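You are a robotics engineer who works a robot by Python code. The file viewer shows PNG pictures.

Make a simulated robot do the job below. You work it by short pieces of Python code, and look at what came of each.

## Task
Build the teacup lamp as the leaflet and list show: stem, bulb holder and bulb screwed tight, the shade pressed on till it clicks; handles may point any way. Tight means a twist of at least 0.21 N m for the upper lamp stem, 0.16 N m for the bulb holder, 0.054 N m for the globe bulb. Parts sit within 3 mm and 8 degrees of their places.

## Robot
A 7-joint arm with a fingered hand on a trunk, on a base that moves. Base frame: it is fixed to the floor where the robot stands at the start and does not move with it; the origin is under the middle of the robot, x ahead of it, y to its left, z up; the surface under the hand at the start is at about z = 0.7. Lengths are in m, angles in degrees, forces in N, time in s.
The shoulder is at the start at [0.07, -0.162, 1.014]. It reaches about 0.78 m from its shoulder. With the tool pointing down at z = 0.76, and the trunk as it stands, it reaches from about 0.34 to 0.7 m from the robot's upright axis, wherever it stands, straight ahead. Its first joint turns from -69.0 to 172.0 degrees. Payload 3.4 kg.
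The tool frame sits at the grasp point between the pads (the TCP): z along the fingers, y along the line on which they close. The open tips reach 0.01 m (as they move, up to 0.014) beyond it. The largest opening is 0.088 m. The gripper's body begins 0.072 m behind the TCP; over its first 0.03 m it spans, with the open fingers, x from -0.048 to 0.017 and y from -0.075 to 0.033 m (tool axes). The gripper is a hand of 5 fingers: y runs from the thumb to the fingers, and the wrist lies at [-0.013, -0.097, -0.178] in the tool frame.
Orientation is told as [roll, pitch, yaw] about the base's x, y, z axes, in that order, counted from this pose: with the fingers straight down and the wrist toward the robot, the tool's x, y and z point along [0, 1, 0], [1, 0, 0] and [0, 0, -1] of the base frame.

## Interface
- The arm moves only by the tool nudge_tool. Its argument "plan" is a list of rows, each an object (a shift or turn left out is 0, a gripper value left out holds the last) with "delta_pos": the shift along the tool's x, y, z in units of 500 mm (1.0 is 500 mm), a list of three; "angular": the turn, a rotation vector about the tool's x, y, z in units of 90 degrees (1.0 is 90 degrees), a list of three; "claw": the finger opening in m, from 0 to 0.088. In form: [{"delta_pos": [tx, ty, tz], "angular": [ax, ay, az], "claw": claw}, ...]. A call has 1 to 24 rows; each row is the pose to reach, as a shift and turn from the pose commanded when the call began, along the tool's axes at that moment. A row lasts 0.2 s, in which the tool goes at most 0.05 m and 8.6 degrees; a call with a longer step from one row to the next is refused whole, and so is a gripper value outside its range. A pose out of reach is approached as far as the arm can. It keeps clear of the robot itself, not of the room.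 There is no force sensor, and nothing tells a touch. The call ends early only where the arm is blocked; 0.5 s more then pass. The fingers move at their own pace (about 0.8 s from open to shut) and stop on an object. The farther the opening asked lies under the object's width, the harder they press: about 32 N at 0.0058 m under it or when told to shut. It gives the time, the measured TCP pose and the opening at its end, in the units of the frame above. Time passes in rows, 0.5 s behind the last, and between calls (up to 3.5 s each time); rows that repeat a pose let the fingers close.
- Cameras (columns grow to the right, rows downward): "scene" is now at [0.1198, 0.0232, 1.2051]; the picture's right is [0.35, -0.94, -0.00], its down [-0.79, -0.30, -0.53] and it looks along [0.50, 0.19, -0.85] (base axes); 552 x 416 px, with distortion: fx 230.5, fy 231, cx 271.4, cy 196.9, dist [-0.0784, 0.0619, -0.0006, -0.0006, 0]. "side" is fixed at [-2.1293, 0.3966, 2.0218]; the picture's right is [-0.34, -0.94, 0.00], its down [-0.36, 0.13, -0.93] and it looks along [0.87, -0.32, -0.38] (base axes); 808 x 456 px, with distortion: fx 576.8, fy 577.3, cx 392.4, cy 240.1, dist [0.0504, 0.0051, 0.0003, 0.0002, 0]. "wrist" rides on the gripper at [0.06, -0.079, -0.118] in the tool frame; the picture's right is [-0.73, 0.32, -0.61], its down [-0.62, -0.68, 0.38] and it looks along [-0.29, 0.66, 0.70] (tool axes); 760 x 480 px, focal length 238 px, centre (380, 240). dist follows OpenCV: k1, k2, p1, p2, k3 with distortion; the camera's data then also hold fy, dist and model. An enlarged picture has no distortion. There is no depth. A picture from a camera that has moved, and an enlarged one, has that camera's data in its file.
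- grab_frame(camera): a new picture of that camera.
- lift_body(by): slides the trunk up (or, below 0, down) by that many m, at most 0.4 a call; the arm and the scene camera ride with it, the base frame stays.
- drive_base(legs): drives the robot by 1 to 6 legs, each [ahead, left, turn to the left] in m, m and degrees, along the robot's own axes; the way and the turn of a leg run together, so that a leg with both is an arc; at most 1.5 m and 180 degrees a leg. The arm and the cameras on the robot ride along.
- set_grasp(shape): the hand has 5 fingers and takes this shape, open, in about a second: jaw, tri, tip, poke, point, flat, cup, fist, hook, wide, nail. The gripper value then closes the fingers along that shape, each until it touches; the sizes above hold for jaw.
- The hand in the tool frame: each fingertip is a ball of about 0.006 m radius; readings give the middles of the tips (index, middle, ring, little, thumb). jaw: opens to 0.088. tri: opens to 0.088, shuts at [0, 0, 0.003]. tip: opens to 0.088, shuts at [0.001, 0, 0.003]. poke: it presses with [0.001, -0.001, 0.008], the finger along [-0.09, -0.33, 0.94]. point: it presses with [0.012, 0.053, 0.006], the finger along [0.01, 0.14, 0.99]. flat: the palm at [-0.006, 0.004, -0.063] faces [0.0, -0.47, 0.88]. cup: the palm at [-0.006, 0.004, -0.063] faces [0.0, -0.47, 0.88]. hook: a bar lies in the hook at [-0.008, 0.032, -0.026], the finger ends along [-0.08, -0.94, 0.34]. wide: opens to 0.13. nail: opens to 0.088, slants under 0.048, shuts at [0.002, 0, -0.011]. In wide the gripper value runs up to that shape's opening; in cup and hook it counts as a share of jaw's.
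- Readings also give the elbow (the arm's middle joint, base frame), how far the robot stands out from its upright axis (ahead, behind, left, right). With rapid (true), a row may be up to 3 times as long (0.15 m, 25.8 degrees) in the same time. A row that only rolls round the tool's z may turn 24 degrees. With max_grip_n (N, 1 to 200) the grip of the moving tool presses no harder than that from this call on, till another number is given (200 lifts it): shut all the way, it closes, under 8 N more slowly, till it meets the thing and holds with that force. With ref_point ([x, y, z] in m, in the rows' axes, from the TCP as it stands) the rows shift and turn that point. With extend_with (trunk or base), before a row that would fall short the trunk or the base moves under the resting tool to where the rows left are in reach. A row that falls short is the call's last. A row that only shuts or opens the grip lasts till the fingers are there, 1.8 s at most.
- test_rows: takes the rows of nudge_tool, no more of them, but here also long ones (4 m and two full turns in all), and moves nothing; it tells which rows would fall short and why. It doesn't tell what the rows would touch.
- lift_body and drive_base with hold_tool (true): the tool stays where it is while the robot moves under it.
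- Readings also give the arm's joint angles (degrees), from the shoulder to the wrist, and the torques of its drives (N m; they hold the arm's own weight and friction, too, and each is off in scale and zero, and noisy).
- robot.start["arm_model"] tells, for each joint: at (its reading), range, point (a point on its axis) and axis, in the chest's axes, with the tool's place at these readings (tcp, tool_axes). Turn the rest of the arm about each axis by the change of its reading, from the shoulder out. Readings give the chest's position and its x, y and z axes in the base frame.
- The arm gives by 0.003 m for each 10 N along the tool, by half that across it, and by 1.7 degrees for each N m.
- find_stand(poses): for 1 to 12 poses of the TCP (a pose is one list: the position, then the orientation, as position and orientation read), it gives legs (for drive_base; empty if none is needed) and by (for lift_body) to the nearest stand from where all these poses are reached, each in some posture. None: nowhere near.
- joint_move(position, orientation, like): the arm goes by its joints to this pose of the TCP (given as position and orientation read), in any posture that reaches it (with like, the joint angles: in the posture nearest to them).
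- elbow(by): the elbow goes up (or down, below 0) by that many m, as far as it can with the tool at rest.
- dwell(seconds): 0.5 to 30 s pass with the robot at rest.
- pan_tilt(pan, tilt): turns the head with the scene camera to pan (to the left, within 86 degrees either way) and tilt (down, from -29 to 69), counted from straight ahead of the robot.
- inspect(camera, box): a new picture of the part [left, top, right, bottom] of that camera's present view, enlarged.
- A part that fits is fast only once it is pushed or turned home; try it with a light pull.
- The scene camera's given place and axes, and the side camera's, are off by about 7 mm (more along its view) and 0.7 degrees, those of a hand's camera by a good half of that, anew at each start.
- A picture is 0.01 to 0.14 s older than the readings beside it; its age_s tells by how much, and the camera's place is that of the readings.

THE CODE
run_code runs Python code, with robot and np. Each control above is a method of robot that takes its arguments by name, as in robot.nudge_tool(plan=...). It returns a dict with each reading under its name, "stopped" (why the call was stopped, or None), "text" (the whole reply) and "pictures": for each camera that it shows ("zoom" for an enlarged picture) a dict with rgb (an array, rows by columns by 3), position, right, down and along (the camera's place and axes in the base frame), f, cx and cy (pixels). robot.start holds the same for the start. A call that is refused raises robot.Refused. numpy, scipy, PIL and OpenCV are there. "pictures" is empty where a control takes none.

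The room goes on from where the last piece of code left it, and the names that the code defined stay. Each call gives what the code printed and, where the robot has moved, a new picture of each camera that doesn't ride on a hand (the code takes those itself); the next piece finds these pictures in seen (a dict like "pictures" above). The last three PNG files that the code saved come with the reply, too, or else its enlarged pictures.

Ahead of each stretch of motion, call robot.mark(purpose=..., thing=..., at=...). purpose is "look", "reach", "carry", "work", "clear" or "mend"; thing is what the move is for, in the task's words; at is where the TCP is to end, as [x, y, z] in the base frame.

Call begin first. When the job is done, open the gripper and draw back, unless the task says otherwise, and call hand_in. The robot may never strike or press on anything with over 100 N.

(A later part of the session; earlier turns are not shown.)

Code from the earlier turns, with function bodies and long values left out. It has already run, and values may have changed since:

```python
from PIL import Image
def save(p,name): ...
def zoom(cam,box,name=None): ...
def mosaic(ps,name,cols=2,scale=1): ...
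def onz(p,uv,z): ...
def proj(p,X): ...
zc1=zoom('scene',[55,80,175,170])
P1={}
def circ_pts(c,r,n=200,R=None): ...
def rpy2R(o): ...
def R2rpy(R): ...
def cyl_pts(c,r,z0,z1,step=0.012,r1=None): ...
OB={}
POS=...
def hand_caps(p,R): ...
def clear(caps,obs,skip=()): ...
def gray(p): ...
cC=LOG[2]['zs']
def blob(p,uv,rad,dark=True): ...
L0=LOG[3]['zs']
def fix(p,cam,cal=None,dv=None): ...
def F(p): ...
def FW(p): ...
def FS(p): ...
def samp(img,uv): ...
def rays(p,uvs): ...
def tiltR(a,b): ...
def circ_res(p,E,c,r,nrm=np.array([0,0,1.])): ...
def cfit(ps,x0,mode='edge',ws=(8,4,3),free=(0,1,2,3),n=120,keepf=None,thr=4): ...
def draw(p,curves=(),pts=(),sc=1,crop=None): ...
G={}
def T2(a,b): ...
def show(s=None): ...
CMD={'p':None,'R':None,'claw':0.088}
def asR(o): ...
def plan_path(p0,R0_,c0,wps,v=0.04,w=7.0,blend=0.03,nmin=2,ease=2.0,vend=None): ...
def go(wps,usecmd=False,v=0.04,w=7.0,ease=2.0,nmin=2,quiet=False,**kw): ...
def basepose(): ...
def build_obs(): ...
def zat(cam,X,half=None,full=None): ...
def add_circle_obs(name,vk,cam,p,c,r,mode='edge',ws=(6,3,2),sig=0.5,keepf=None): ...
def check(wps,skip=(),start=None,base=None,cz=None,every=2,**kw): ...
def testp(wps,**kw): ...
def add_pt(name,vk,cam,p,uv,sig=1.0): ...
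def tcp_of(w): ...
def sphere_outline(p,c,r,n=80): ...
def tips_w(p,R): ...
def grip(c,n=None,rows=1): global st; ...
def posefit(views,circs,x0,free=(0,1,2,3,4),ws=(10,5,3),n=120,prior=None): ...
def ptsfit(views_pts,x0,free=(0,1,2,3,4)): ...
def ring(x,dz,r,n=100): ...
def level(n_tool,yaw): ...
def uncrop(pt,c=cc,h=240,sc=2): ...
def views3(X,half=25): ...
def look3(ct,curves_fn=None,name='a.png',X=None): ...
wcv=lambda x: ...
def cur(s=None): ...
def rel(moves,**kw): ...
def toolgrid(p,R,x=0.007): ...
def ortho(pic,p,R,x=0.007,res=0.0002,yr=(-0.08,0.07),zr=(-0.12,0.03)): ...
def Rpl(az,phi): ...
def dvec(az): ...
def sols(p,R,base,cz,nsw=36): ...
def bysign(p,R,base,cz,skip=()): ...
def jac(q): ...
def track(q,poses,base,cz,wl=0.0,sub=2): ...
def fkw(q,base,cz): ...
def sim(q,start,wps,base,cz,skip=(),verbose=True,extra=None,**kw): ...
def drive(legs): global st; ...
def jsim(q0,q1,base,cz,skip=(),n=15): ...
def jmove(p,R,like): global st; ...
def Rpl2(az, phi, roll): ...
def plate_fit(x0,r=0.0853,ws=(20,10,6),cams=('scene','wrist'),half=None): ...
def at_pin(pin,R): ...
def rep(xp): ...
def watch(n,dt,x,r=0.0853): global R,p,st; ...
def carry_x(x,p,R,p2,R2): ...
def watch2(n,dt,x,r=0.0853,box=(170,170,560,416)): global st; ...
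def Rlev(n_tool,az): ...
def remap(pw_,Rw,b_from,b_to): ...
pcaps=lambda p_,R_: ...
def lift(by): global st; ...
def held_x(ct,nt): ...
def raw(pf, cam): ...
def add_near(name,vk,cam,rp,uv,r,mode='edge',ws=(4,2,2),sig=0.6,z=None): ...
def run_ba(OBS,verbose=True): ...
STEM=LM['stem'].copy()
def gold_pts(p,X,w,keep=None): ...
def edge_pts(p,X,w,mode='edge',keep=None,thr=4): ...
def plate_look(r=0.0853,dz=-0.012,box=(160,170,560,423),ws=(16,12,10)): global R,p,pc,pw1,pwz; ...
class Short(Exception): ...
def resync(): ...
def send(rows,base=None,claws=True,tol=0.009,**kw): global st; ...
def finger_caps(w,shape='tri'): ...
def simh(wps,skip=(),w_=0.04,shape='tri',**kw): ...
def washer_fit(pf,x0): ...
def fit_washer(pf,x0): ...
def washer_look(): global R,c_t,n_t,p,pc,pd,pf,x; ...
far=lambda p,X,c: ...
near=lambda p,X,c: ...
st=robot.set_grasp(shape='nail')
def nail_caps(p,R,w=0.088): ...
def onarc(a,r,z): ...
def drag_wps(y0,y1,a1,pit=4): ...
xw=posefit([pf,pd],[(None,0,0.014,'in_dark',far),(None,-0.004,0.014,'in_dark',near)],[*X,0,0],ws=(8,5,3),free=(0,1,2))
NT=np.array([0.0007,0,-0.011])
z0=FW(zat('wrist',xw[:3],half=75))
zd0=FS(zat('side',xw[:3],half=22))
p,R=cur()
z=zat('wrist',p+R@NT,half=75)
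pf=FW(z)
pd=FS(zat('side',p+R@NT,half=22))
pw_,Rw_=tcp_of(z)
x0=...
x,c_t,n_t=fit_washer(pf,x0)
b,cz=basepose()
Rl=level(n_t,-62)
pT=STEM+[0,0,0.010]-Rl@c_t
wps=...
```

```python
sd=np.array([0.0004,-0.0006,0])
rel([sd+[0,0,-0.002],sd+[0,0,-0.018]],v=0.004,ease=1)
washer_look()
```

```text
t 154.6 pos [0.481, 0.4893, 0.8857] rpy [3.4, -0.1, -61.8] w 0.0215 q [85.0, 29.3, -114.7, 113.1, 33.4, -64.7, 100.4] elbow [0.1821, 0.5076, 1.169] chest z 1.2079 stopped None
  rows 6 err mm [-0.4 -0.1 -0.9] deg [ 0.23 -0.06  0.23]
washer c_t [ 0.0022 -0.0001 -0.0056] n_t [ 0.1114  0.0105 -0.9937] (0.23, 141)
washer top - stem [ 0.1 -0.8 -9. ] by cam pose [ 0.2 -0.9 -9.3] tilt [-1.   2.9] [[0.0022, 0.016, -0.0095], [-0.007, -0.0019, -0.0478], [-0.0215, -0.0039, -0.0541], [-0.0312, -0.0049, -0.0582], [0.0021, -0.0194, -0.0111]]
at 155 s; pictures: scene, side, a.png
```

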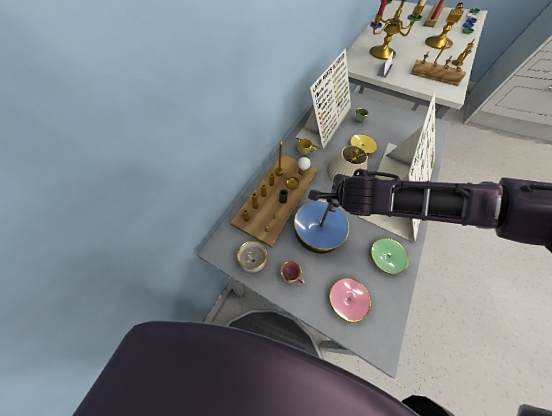

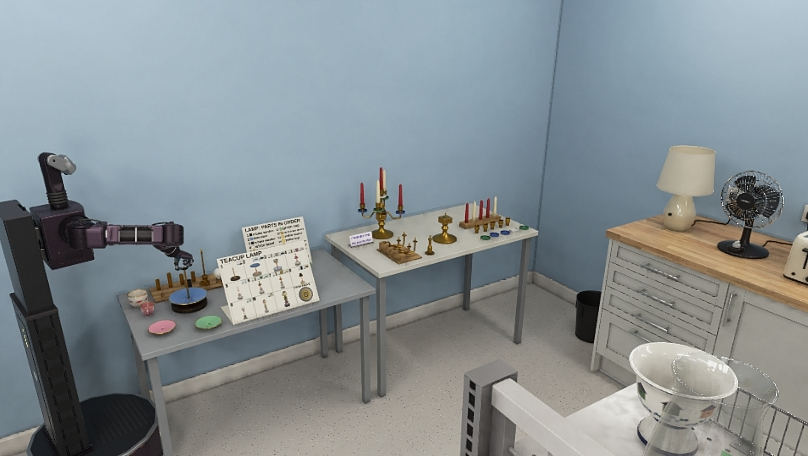

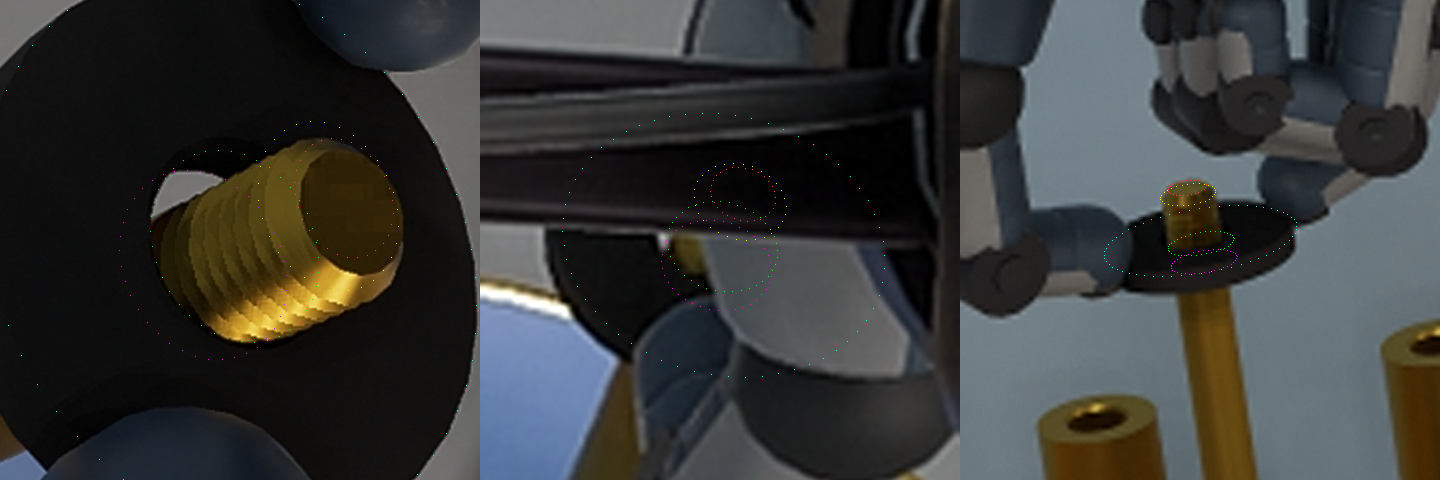

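```python
cm=c_t-n_t*0.002
c0=CMD['p']+CMD['R']@cm+np.array([-0.0003,0.0005,0])
def atc(dz,roll,yaw=-64,v=None):
    Rr=rpy2R([roll,0,yaw]);return (c0+[0,0,dz]-Rr@cm,Rr,None,v)
dzb=0.7475-(c0[2]-0.001)
wps=[atc(-0.002,14),atc(-0.004,26),atc(-0.008,38),atc(-0.03,30,-66,0.01),atc(dzb,29,-68,0.018)]
r_=sim(st['joint angles'],(CMD['p'],CMD['R']),wps,b,cz,skip=('plate','lamp'),extra=lambda p,R:nail_caps(p,R,0.024),w=6)
print(clear(hand_caps(*wps[-1][:2])+nail_caps(*wps[-1][:2],0.024),{'p':np.vstack([circ_pts([*STEM[:2],0.738+max(0,r-0.035)*0.26],r,100) for r in np.arange(0.02,0.087,0.005)])}))
go(wps,usecmd=True,w=6,ease=1)
p,R=cur();mosaic([zat('wrist',p+R@cm),zat('side',p,half=25)],'a.png');print(st['fingertips'])
```

```text
q [  53   35 -102   89    1  -31  118] margin 18 err 0.000 |q6|min 31 dq 6 ez 1.04 arm 0.089 stem hand 0.010 stem rows 17
(np.float64(-0.0025362913502949332), 'p', 12)
t 158.2 pos [0.4824, 0.4889, 0.7433] rpy [29.2, 0.0, -67.7] w 0.0214 q [52.3, 34.1, -101.6, 89.5, 1.5, -31.6, 118.0] elbow [0.1358, 0.5628, 1.0388] chest z 1.2086 stopped None
  rows 16 err mm [-0.8 -1.2 -1.5] deg [ 0.09 -0.17  0.23]
[[0.0018, 0.0159, -0.0103], [-0.007, -0.0019, -0.0478], [-0.0215, -0.0039, -0.0541], [-0.0312, -0.0049, -0.0582], [0.001, -0.0197, -0.0109]]
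at 158 s; pictures: scene, side, a.png
```

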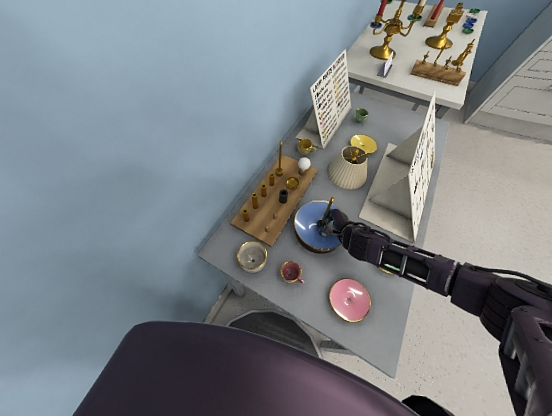

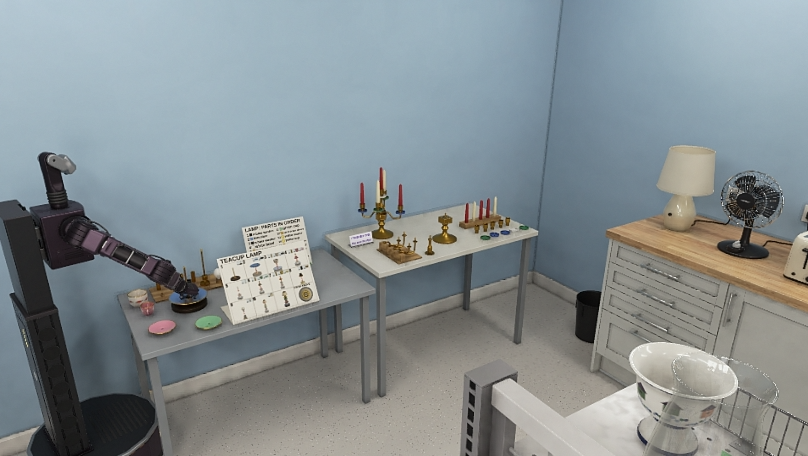

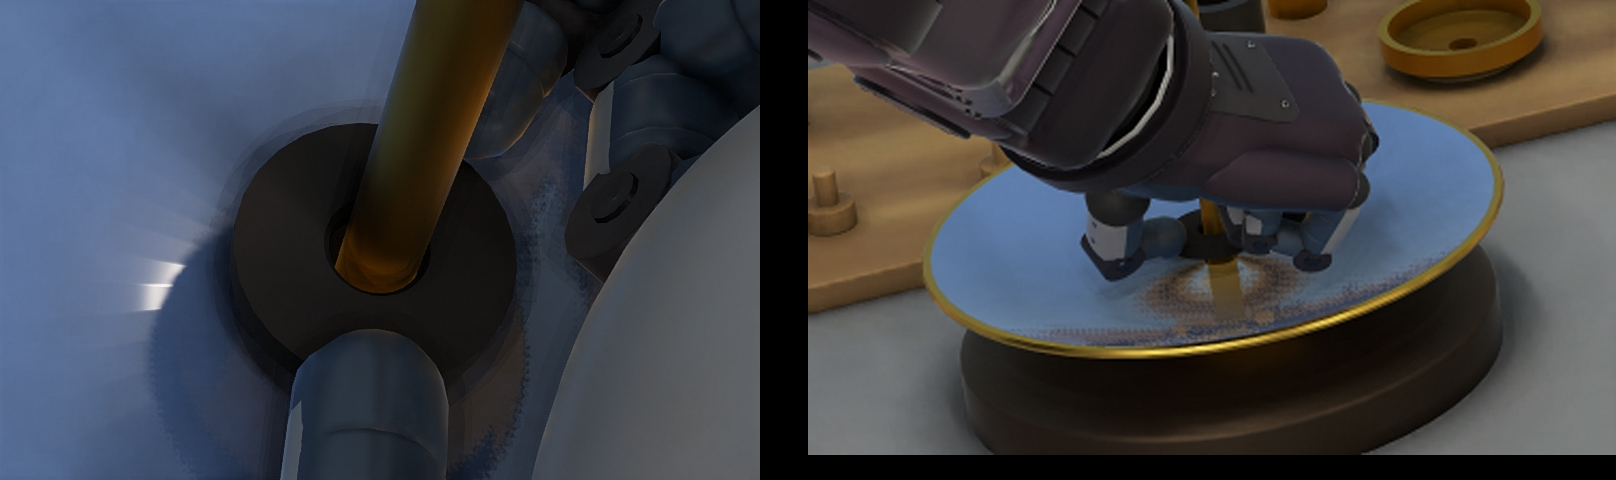

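```python
robot.mark(purpose='clear',thing='second rubber washer',at=[0.43,0.52,0.83])
grip(0.042)
back=-CMD['R'][:,2]
rel([back*0.02+[0,0,0.005],back*0.06+[-0.005,0.0,0.012],back*0.06+[-0.02,0.05,0.05]],v=0.03)
pc=F(zat('scene',[*STEM[:2],0.745]));pd=FS(zat('side',[*STEM[:2],0.745],half=30))
zb_=F(zat('scene',[0.52,0.69,0.74]));zbs=FS(zat('side',[0.52,0.69,0.735],half=24))
for k in('bowl','pcup'):
    G[k]=cfit([F(zc1),F(P1['a']),F(cC[0]),F(L0[2]),zb_],G[k][:4]-[0,0,0.004,0],'gold',(8,6));print(k,G[k],cfit.err);POS[k]=list(G[k][:2])
bx=np.r_[G['bowl'][:3],0,0];cx=np.r_[G['pcup'][:3],0,0]
mosaic([pc,pd,zb_,draw(zbs,[ring(bx,dz,0.042,100) for dz in(0,-0.02,-0.04,-0.06)]+[ring(cx,dz,0.029,100) for dz in(0,-0.016,-0.032,-0.048)])],'a.png')
```

```text
grip w 0.0417 tips [[0.0011, 0.0267, -0.0105], [-0.0066, -0.0032, -0.0401], [-0.0213, -0.0064, -0.049], [-0.0301, -0.0068, -0.0541], [0.0014, -0.0281, -0.0107]] stopped None
t 161.5 pos [0.4344, 0.5294, 0.8451] rpy [29.1, 0.2, -67.9] w 0.0417 q [62.5, 49.4, -104.9, 120.8, 7.9, -46.4, 116.1] elbow [0.0693, 0.5542, 1.099] chest z 1.2081 stopped None
  rows 7 err mm [-1.1  0.4 -1.1] deg [ 0.19 -0.06  0.11]
bowl [0.5688 0.7113 0.76   0.0401 0.     0.    ] (0.2224144502389685, 600)
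pcup [0.4587 0.6684 0.7475 0.0273 0.     0.    ] (0.23816128164022665, 600)
at 162 s; pictures: scene, side, a.png
```

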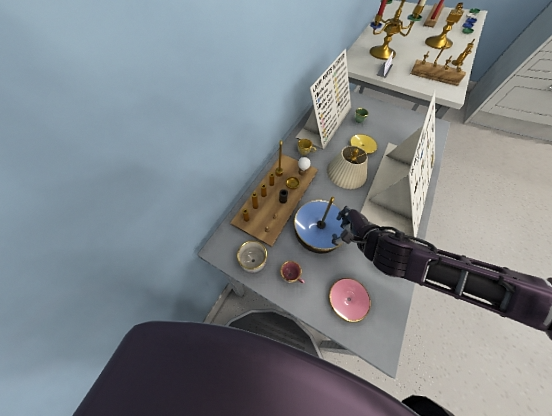

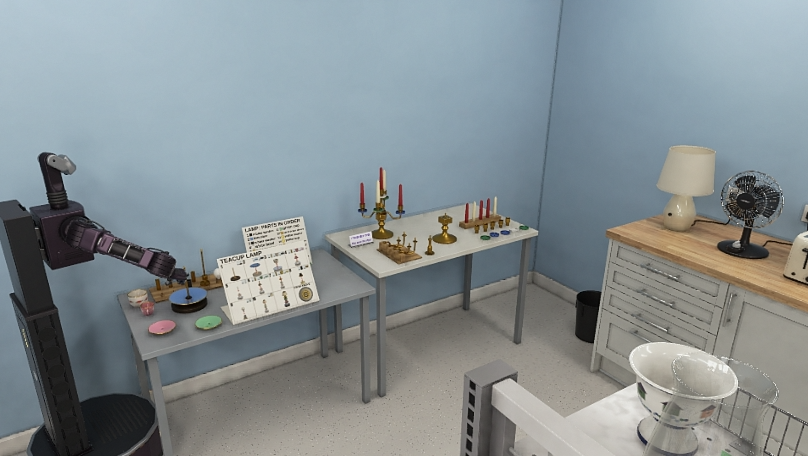

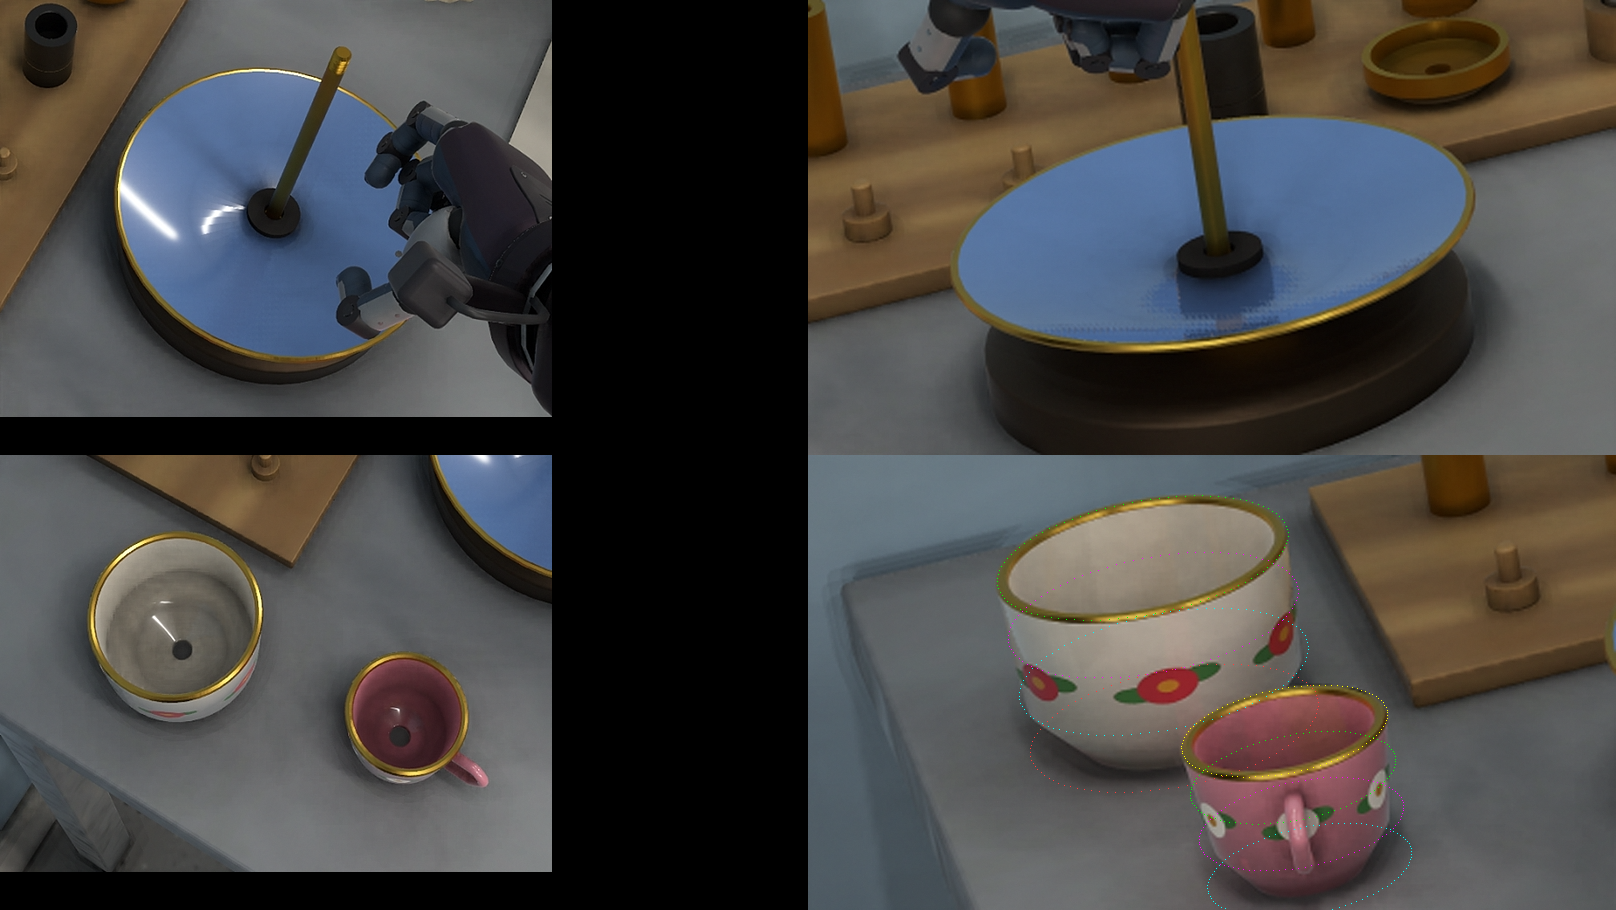

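```python
OB['bowl']=cyl_pts(POS['bowl'],0.042,0.70,0.762);OB['pcup']=cyl_pts(POS['pcup'],0.029,0.70,0.749)
def hdir(R): v=R[:,0]*[1,1,0];return v/np.linalg.norm(v)
Rg=rpy2R([30,0,-28]);BW=np.r_[POS['bowl'],0.747];tg=BW+hdir(Rg)*0.005
wps=[([0.45,0.60,0.85],rpy2R([30,0,-50])),(tg+[-0.02,-0.015,0.085],Rg),(tg+[0,0,0.06],Rg)]
r1=simh(wps,w_=0.05,shape='jaw')
r2=sim(r1['q'],r1['end'],[(tg,Rg)],*basepose(),skip=('bowl',),extra=finger_caps(0.105,'jaw'))
Rl=rpy2R([30,0,-62]);r3=sim(r2['q'],r2['end'],[(tg+[0,0,0.08],Rg),([0.53,0.60,0.96],rpy2R([30,0,-45])),(STEM+[0,0,0.07],Rl),(STEM+[0,0,-0.11],Rl)],*basepose(),skip=('bowl',),extra=finger_caps(0.084,'jaw'))
robot.mark(purpose='reach',thing='white bowl',at=list(tg))
if r1['m']>3 and r1['hand'][0]>0.015:
    go(wps,usecmd=True)
    st=robot.set_grasp(shape='wide');CMD['claw']=0.13;print(st['fingertips'],st['grip_width'])
```

```text
q [  62   18 -115  110   12  -35  100] margin 20 err 0.000 |q6|min 35 dq 6 ez 1.06 arm 0.140 lamp hand 0.019 lamp rows 10
q [  54   17 -115   97    6  -28  100] margin 32 err 0.000 |q6|min 28 dq 5 ez 1.02 arm 0.098 pcup hand 0.046 pcup rows 4
q [  61   38 -106   97   10  -28  112] margin 18 err 0.000 |q6|min 28 dq 7 ez 1.03 arm 0.091 lamp hand 0.017 lamp rows 17
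t 163.9 pos [0.571, 0.7176, 0.8061] rpy [30.0, 0.1, -28.2] w 0.0417 q [61.4, 17.6, -114.6, 109.0, 12.2, -36.1, 99.7] elbow [0.2313, 0.5514, 1.055] chest z 1.2098 stopped None
  rows 10 err mm [-0.3  1.8 -0.5] deg [ 0.01  0.04 -0.21]
[[0.0052, 0.0694, -0.0113], [-0.0105, 0.07, -0.0095], [-0.0242, 0.0668, -0.0126], [-0.04, 0.058, -0.0236], [0.0011, -0.0689, -0.012]] 0.129
at 165 s; pictures: scene, side
```

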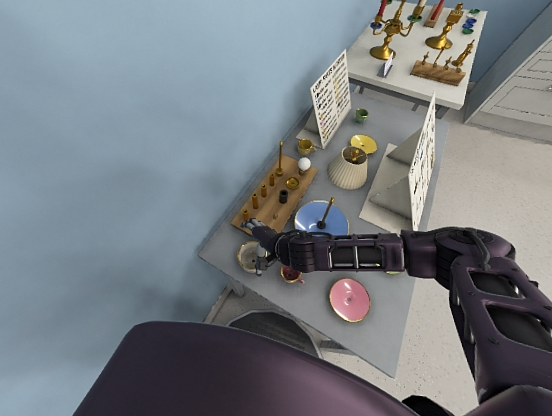

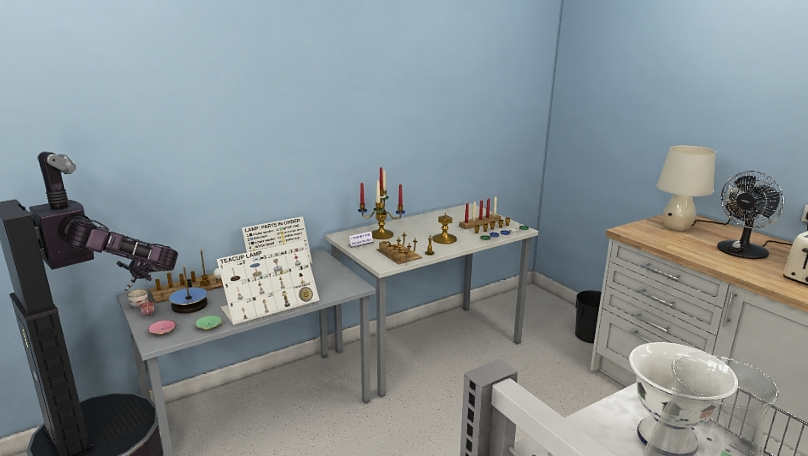

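```python
go([(tg+[0,0,0.02],Rg,0.11),(tg,Rg,0.106,0.015)],usecmd=True,v=0.025)
print(st['fingertips']);za=zoom('wrist',[230,150,530,400])
grip(0.0,14)
zb1=zoom('wrist',[230,150,530,400])
robot.mark(purpose='carry',thing='white bowl',at=POS['lamp']+[0.79])
rel([[0,0,0.03]],v=0.015)
def cup_look(x0,r,depth,show_tip=True,half=130,ws=(14,10,8),tip=None):
    """fit the rim of a held cup in the hand and head cameras"""
    global p,R,pf,pc,pd,c_t,n_t,xc
    p,R=cur();z=zat('wrist',x0[:3],half=half);pf=FW(z);pc=F(zat('scene',x0[:3]));pd=FS(zat('side',x0[:3]-[0,0,0.02],half=28))
    pw_,Rw_=tcp_of(z)
    xw_=x0.copy();xw_[:3]+=pw_-p
    xw_=posefit([pf],[(None,0,r,'gold2',None)],xw_,ws=[2*w for w in ws]);e1=posefit.err
    xc=posefit([pf,pc,pd],[(None,0,r,'gold2',None)],xw_,ws=ws);e2=posefit.err
    xs=posefit([pc,pd],[(None,0,r,'gold2',None)],xc,ws=(8,6));e3=posefit.err
    c_t=Rw_.T@(xw_[:3]-pw_);n_t=Rw_.T@tiltR(*xw_[3:])[:,2];T=STEM if tip is None else tip
    for nm,x,e in(('wrist',xw_,e1),('all',xc,e2),('fixed cams',xs,e3)):
        print(nm,'c',x[:3],'tilt',np.degrees(x[3:]).round(1),'bottom-tip',((x[:3]-tiltR(*x[3:])[:,2]*depth-T)*1e3).round(1),e)
    print('c_t',c_t,'n_t',n_t,st['fingertips'])
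    cv=[ring(xc,0,r),ring(xc,-depth+0.005,0.0052,30)]
    mosaic([draw(pf,cv,pts=[T]),draw(pc,cv,pts=[T],sc=2,crop=(xc[:3],240)),draw(pd,cv,pts=[T])],'a.png')
    return xw_,xc,xs
p,R=cur();_=cup_look(np.r_[POS['bowl'],0.79,0,0],0.0401,0.0605)
mosaic([za,zb1],'b.png',scale=0.7)
```

```text
t 166.5 pos [0.5713, 0.7168, 0.7469] rpy [30.0, 0.0, -27.9] w 0.1009 q [54.0, 15.8, -115.1, 97.0, 6.0, -28.3, 99.4] elbow [0.2313, 0.572, 1.02] chest z 1.2097 stopped None
  rows 5 err mm [-0.3  1.8 -0. ] deg [ 0.03 -0.05  0.17]
[[0.0058, 0.0579, -0.0027], [-0.0089, 0.0591, -0.0022], [-0.0231, 0.0603, -0.0056], [-0.036, 0.0539, -0.0211], [-0.0001, -0.0597, -0.0036]]
grip w 0.0867 tips [[0.0051, 0.0496, 0.0018], [-0.0099, 0.0446, 0.0033], [-0.0234, 0.0425, -0.0005], [-0.0367, 0.0387, -0.0123], [0.0015, -0.05, 0.001]] stopped None
t 169.8 pos [0.5706, 0.7151, 0.7754] rpy [30.0, 0.0, -27.9] w 0.0837 q [57.8, 17.0, -114.8, 103.2, 9.6, -32.1, 98.8] elbow [0.2325, 0.561, 1.0373] chest z 1.2097 stopped None
  rows 5 err mm [-0.7 -0.6 -1.3] deg [0.05 0.03 0.16]
wrist c [0.5661 0.7091 0.7876] tilt [ 1.  -1.4] bottom-tip [  85.1  219.3 -173. ] (0.23, 71)
all c [0.5685 0.7104 0.7859] tilt [ 0.3 -1.1] bottom-tip [  87.2  219.9 -174.8] (0.49, 150)
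fixed cams c [0.5687 0.7101 0.7857] tilt [ 1.4 -0.8] bottom-tip [  87.1  220.6 -174.9] (0.22, 98)
c_t [-0.0004 -0.0011 -0.0137] n_t [ 0.478  -0.0154 -0.8782] [[0.0056, 0.0477, 0.0034], [-0.0096, 0.0437, 0.0037], [-0.0235, 0.0423, 0.001], [-0.0367, 0.0387, -0.0123], [-0.0008, -0.0487, 0.0014]]
at 170 s; pictures: scene, side, a.png, b.png
```

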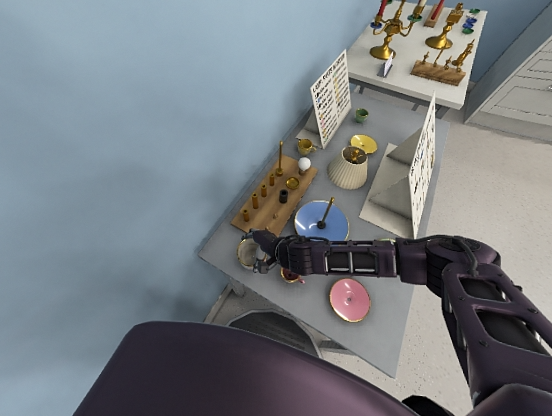

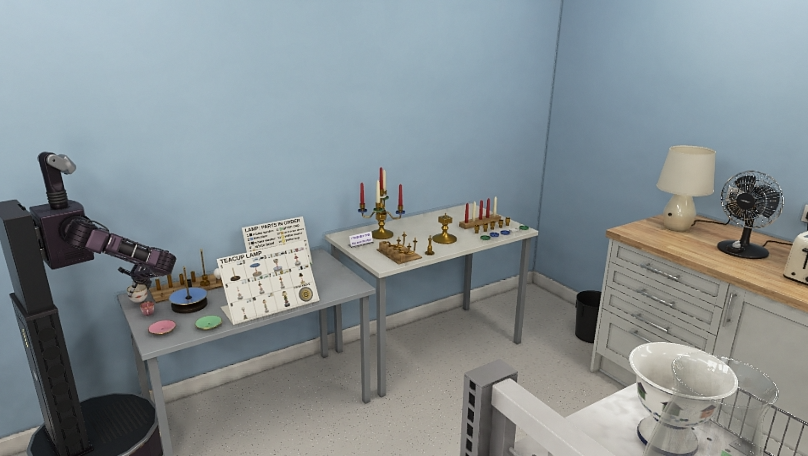

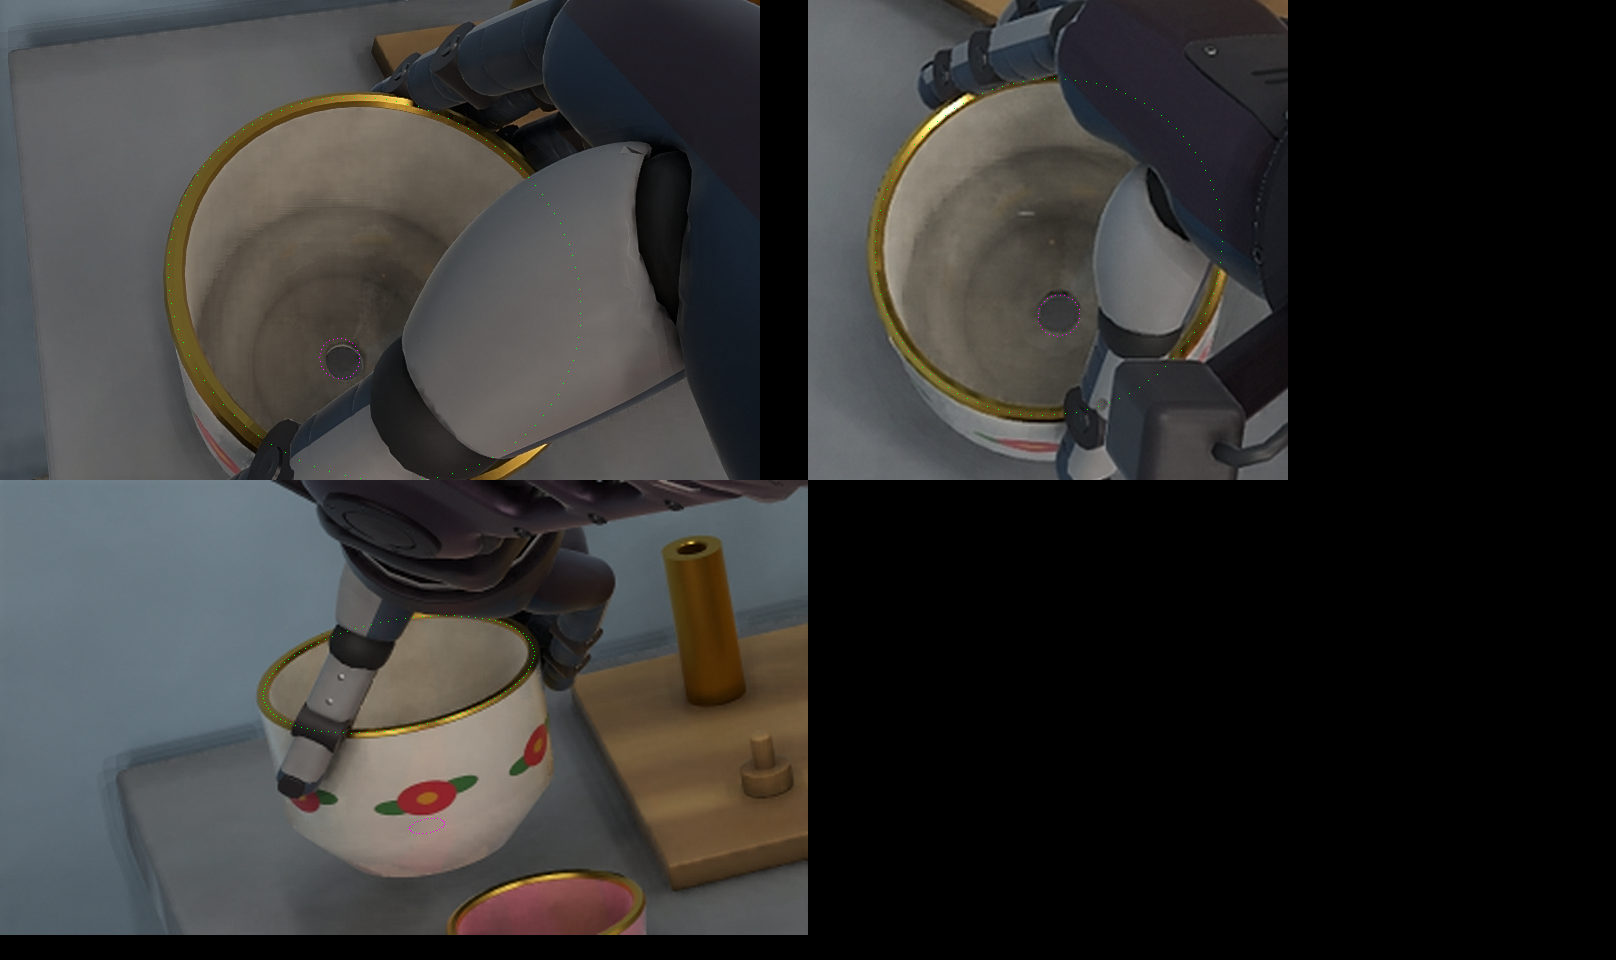

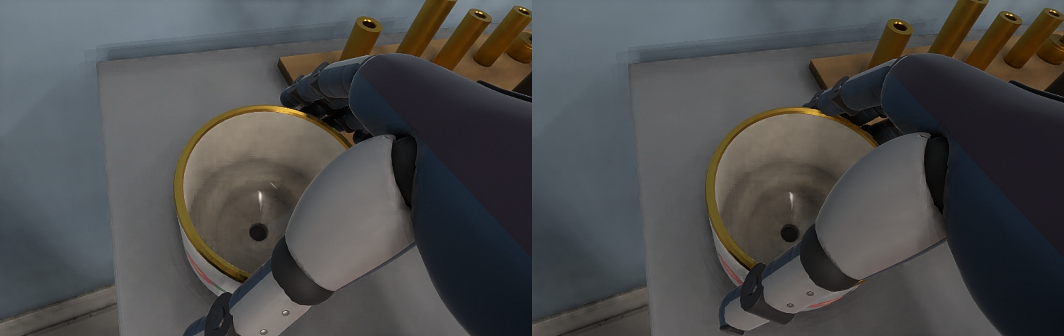

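```python
def drift(dt,box=(300,200,490,320),n=2):
    global st
    ims=[zoom('wrist',list(box))['rgb']]
    for i in range(n):
        st=robot.dwell(seconds=dt);ims.append(zoom('wrist',list(box))['rgb']);print(st['fingertips'])
    return ims
ims=drift(1.2)
r_=cup_look(xc,0.0401,0.0605);mosaic(ims,'b.png',cols=3,scale=0.65)
```

```text
[[0.0056, 0.0477, 0.0034], [-0.0096, 0.0437, 0.0037], [-0.0234, 0.0434, -0.0003], [-0.0367, 0.0387, -0.0123], [-0.0011, -0.0492, 0.0016]]
[[0.0056, 0.0477, 0.0034], [-0.0096, 0.0437, 0.0037], [-0.0234, 0.0434, -0.0003], [-0.0367, 0.0387, -0.0123], [-0.0001, -0.0484, 0.0008]]
wrist c [0.5671 0.7095 0.7858] tilt [-0.3 -2.1] bottom-tip [  86.8  218.4 -174.8] (0.23, 76)
all c [0.5687 0.7107 0.7853] tilt [-0.  -1.3] bottom-tip [  87.6  219.8 -175.3] (0.5, 150)
fixed cams c [0.5688 0.7104 0.7852] tilt [ 0.9 -1. ] bottom-tip [  87.3  220.5 -175.5] (0.28, 100)
c_t [-0.0005 -0.0003 -0.012 ] n_t [ 0.4899 -0.0366 -0.871 ] [[0.0056, 0.0477, 0.0034], [-0.0096, 0.0437, 0.0037], [-0.0234, 0.0434, -0.0003], [-0.0367, 0.0387, -0.0123], [-0.0001, -0.0484, 0.0008]]
at 172 s; pictures: scene, side, a.png, b.png
```

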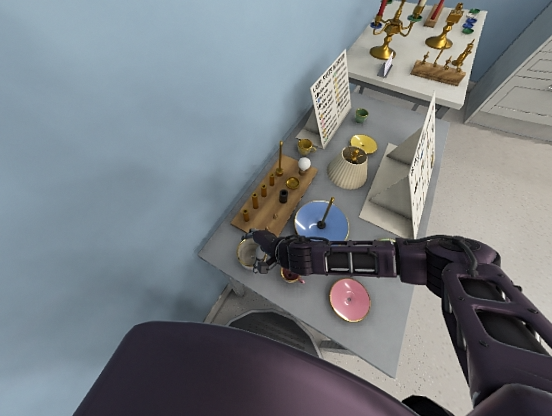

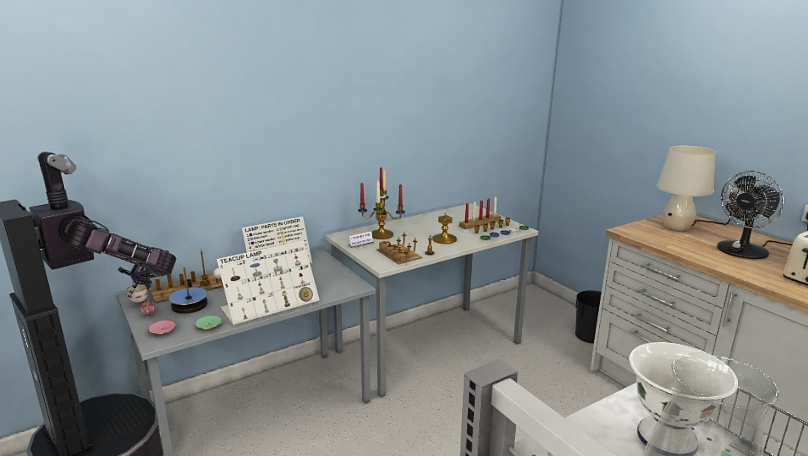

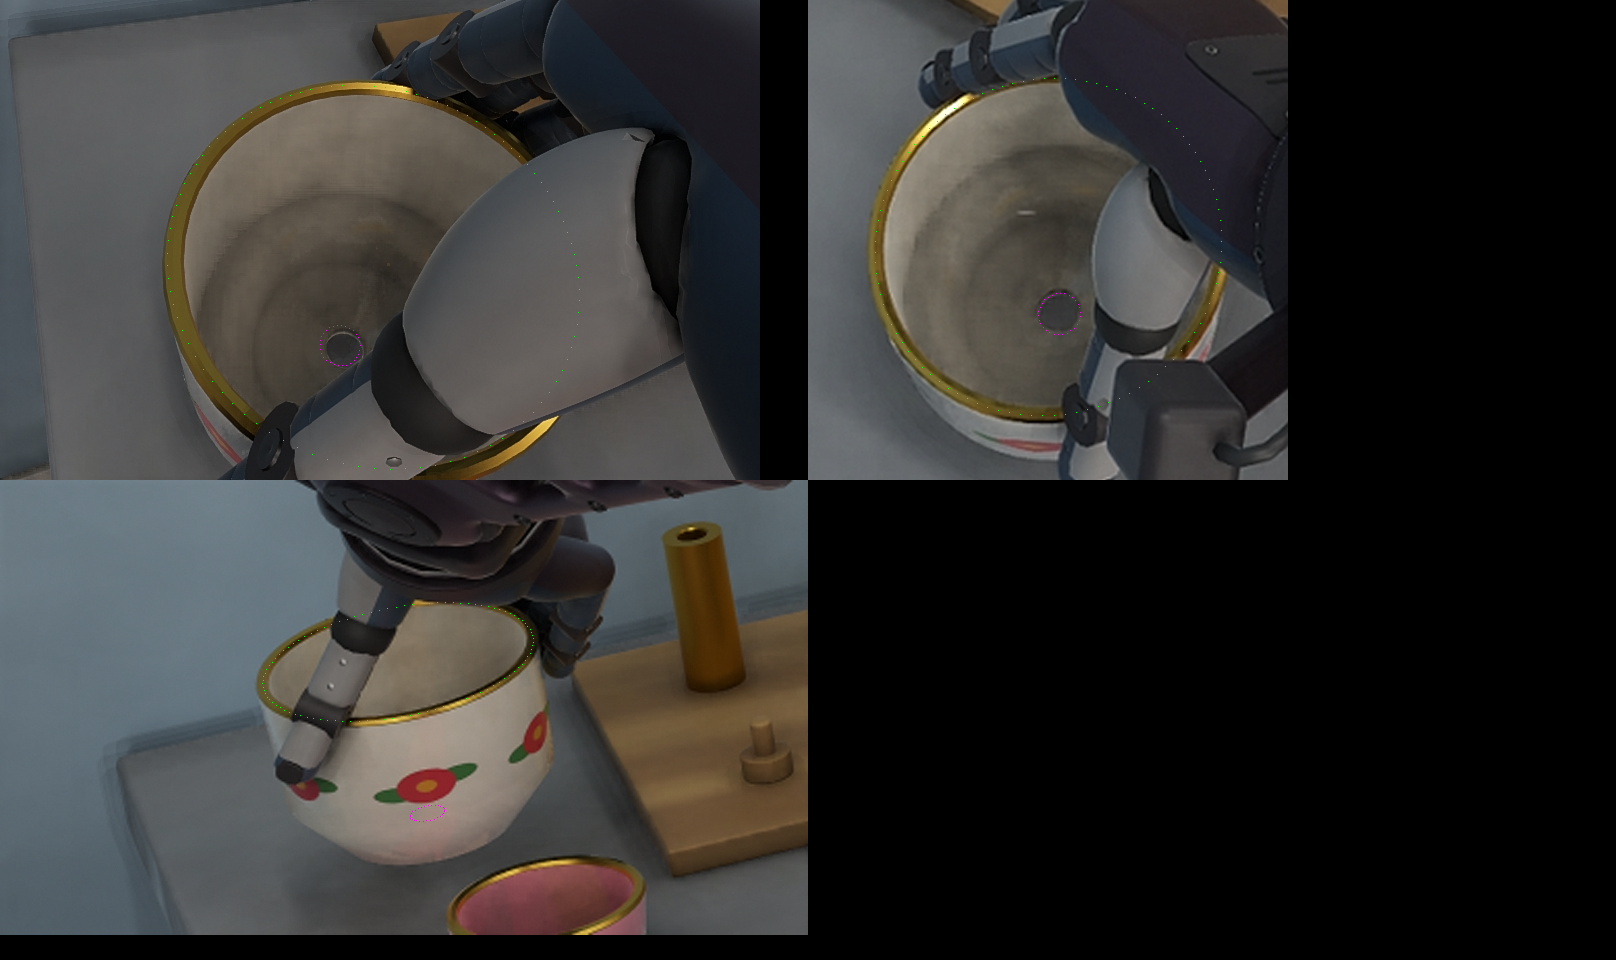

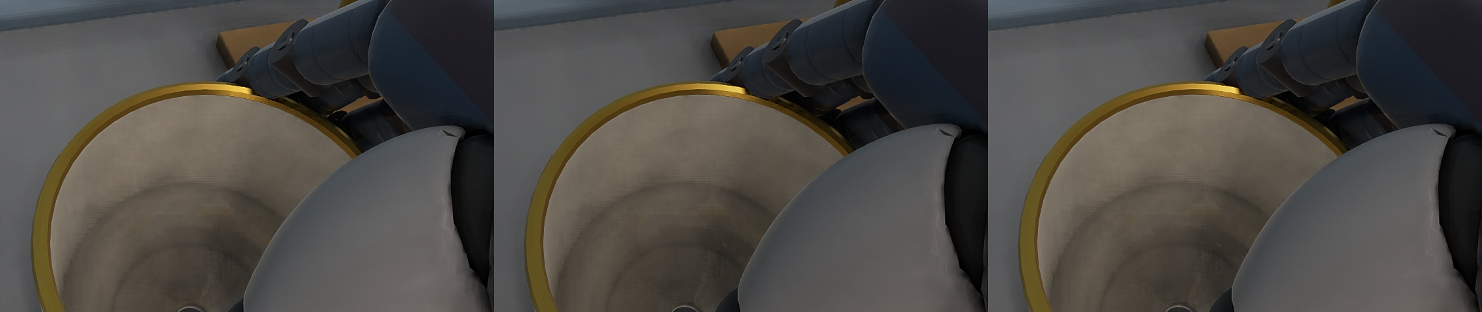

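```python
def inhand(x):
    p,R=cur();return R.T@(x[:3]-p),R.T@tiltR(*x[3:])[:,2]
c_t,n_t=inhand(xc);b_t=c_t-n_t*0.0605
Rl=level(n_t,-62);pT=STEM+[0,0,0.007]-Rl@b_t
off=cur()[0]-CMD['p']
wps=[(CMD['p']+[-0.005,-0.02,0.09],Rg),([0.525,0.58,0.975],rpy2R([30,0,-48])),(pT+[0.0,0.0,0.02],Rl),(pT,Rl,None,0.012)]
ball=lambda p_,R_:[(p_+R_@c_t,p_+R_@(c_t-n_t*0.022),0.042)]
r1=sim(st['joint angles'],(CMD['p'],CMD['R']),wps,*basepose(),skip=('bowl',),extra=ball,v=0.032)
go(wps,usecmd=True,v=0.032,max_grip_n=18)
r_=cup_look(held_x(c_t,n_t),0.0401,0.0605)
```

```text
q [  89   45 -111  118   38  -40  105] margin 18 err 0.000 |q6|min 32 dq 5 ez 1.04 arm 0.134 lamp hand -0.000 lamp rows 15
t 175.6 pos [0.4859, 0.4931, 0.9554] rpy [29.7, 1.4, -62.0] w 0.0846 q [89.7, 43.8, -110.9, 119.0, 38.4, -41.0, 105.9] elbow [0.1095, 0.517, 1.1951] chest z 1.2046 stopped None
  rows 15 err mm [-0.8 -0.2 -2.1] deg [ 0.19 -0.1  -0.09]
wrist c [0.4779 0.4913 0.9675] tilt [ 2.3 -1.5] bottom-tip [-3.   2.8  6.9] (0.37, 48)
all c [0.48   0.4896 0.965 ] tilt [ 0.4 -1.9] bottom-tip [-0.5 -0.9  4.4] (0.2, 142)
fixed cams c [0.48   0.4896 0.965 ] tilt [ 0.4 -1.9] bottom-tip [-0.4 -0.9  4.3] (0.23, 124)
c_t [-0.0007 -0.0012 -0.0139] n_t [ 0.4581  0.0004 -0.8889] [[0.0056, 0.0477, 0.0034], [-0.0085, 0.0443, 0.004], [-0.0242, 0.0425, 0.0019], [-0.0367, 0.0387, -0.0123], [-0.0008, -0.0466, 0.0021]]
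at 176 s; pictures: scene, side, a.png
```

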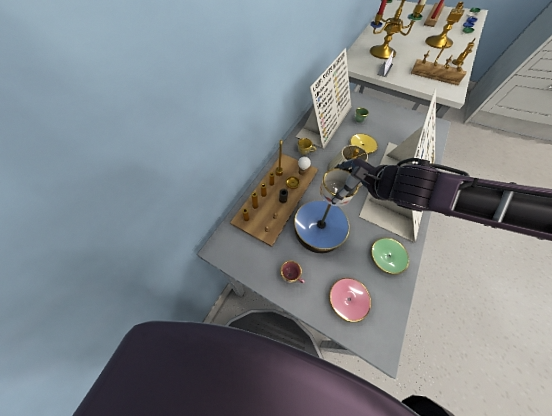

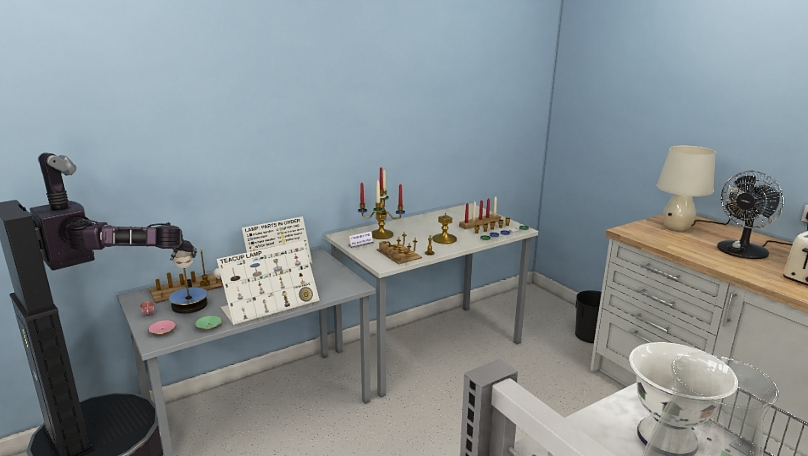

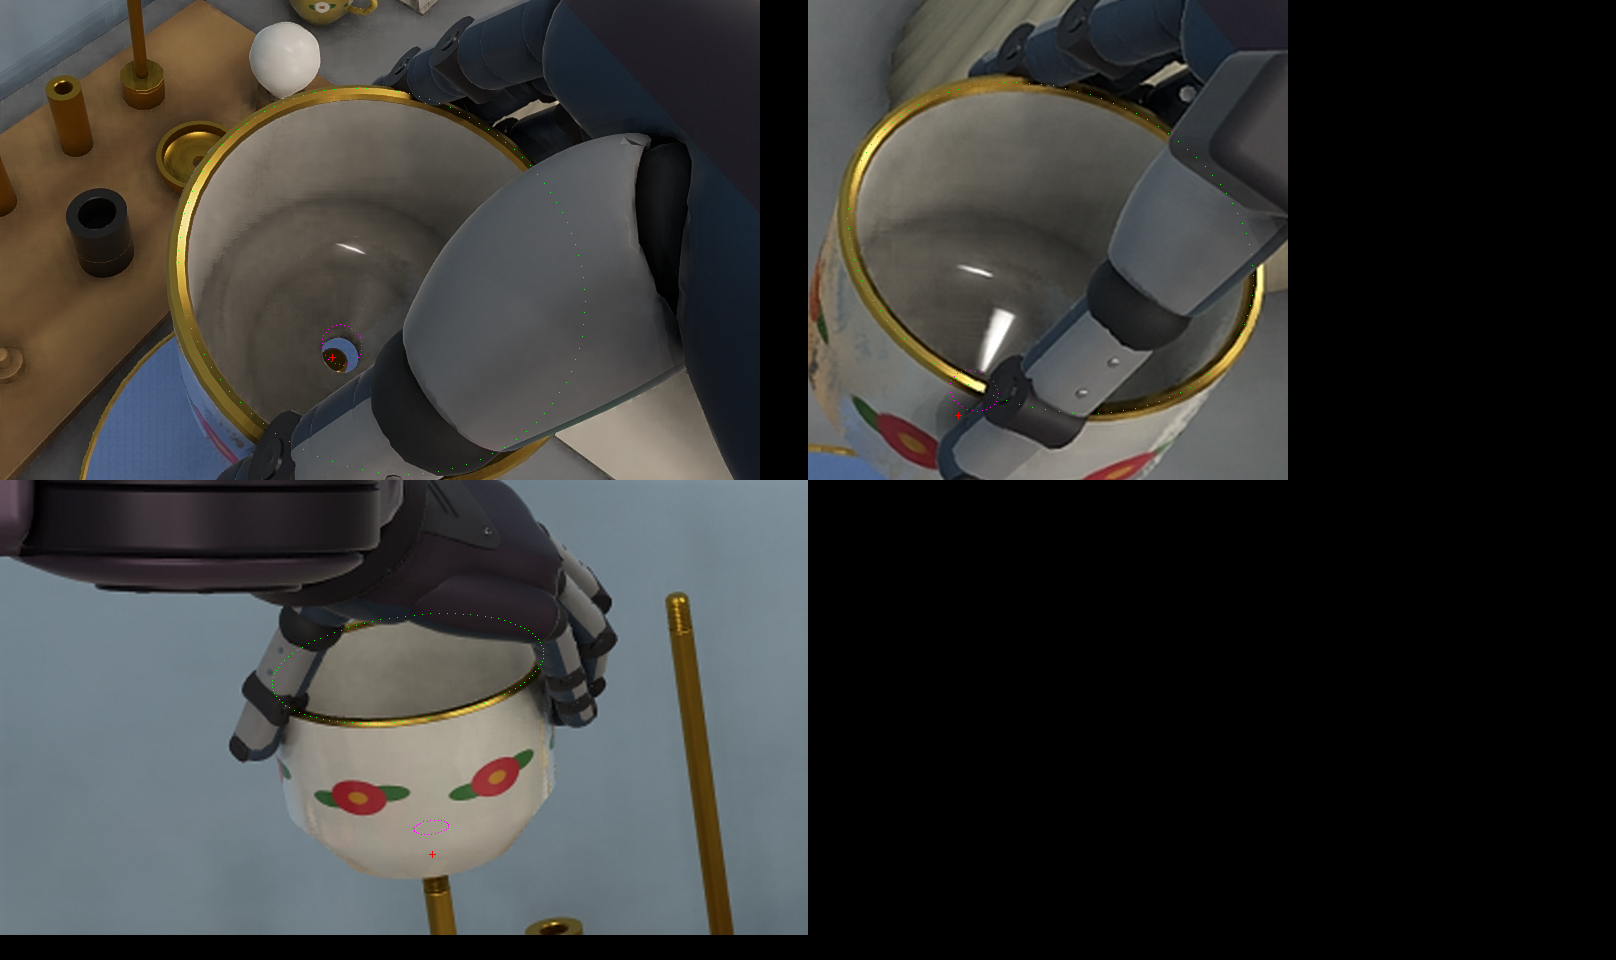

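```python
def hole_view(X,tip=None,sc=4):
    global ph
    T=STEM if tip is None else tip
    ph=FW(zat('wrist',X));u=proj(ph,X)[0];c=(u*sc).astype(int);hole_view.c=c;hole_view.sc=sc
    im=draw(ph,[circ_pts(T,0.0028,24),circ_pts(T-[0,0,0.0012],0.004,24)],sc=sc,crop=(X,300)).copy()
    im=np.clip(255*(im/255.)**0.7,0,255).astype('u1');Image.fromarray(im).save('a.png')
def hv(pt): return (np.array(pt)-300+hole_view.c+.5)/hole_view.sc-.5
hole_view(STEM+[0,0,0.005])
```

```text
at 176 s; pictures: a.png
```

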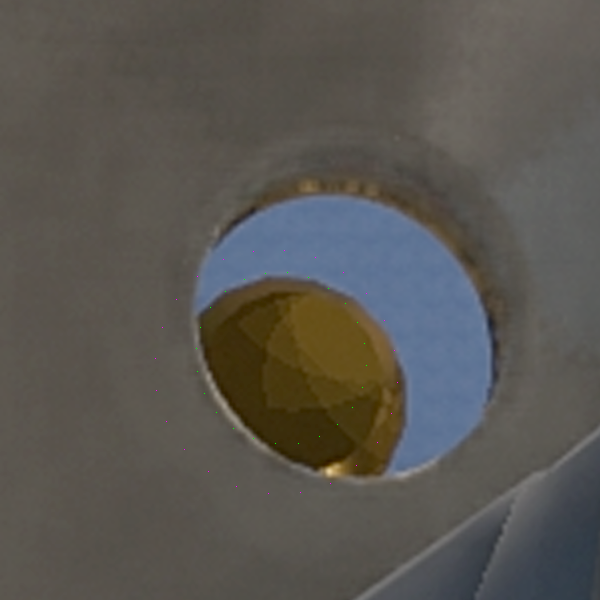

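```python
def rel_off(hole_px,zh,tip_px,zt): return onz(ph,hv(tip_px),zt)-onz(ph,hv(hole_px),zh)
o=rel_off((346,337),0.907,(292,380),0.9002);print(o)
sd=np.r_[0.7*o[:2]+0.3*np.array([0.0005,0.0009]),0]
rel([sd+[0,0,-0.002],sd+[0,0,-0.022]],v=0.004,ease=1)
r_=cup_look(held_x(*inhand(np.r_[xc[:3]+sd+[0,0,-0.022],xc[3:]])),0.0401,0.0605)
```

```text
[ 0.0013 -0.0001 -0.0068]
t 177.3 pos [0.4875, 0.4937, 0.9342] rpy [29.8, 1.4, -62.0] w 0.0846 q [85.7, 43.1, -110.4, 117.1, 34.5, -40.4, 106.7] elbow [0.1079, 0.519, 1.1763] chest z 1.2046 stopped None
  rows 7 err mm [ 0.  -0.2 -1.7] deg [ 0.17 -0.18 -0.09]
wrist c [0.4804 0.4915 0.9459] tilt [ 2.7 -1.6] bottom-tip [ -0.5   3.5 -14.7] (0.25, 39)
all c [0.4818 0.4901 0.9437] tilt [ 0.7 -2. ] bottom-tip [  1.4  -0.1 -17. ] (0.19, 141)
fixed cams c [0.4818 0.49   0.9436] tilt [ 0.7 -1.9] bottom-tip [  1.3  -0.1 -17.1] (0.21, 130)
c_t [-0.0003 -0.0014 -0.014 ] n_t [ 0.4535  0.0082 -0.8912] [[0.0056, 0.0477, 0.0034], [-0.0102, 0.0431, 0.0048], [-0.0242, 0.0425, 0.0019], [-0.0367, 0.0387, -0.0123], [-0.0003, -0.0462, 0.0017]]
at 177 s; pictures: scene, side, a.png
```

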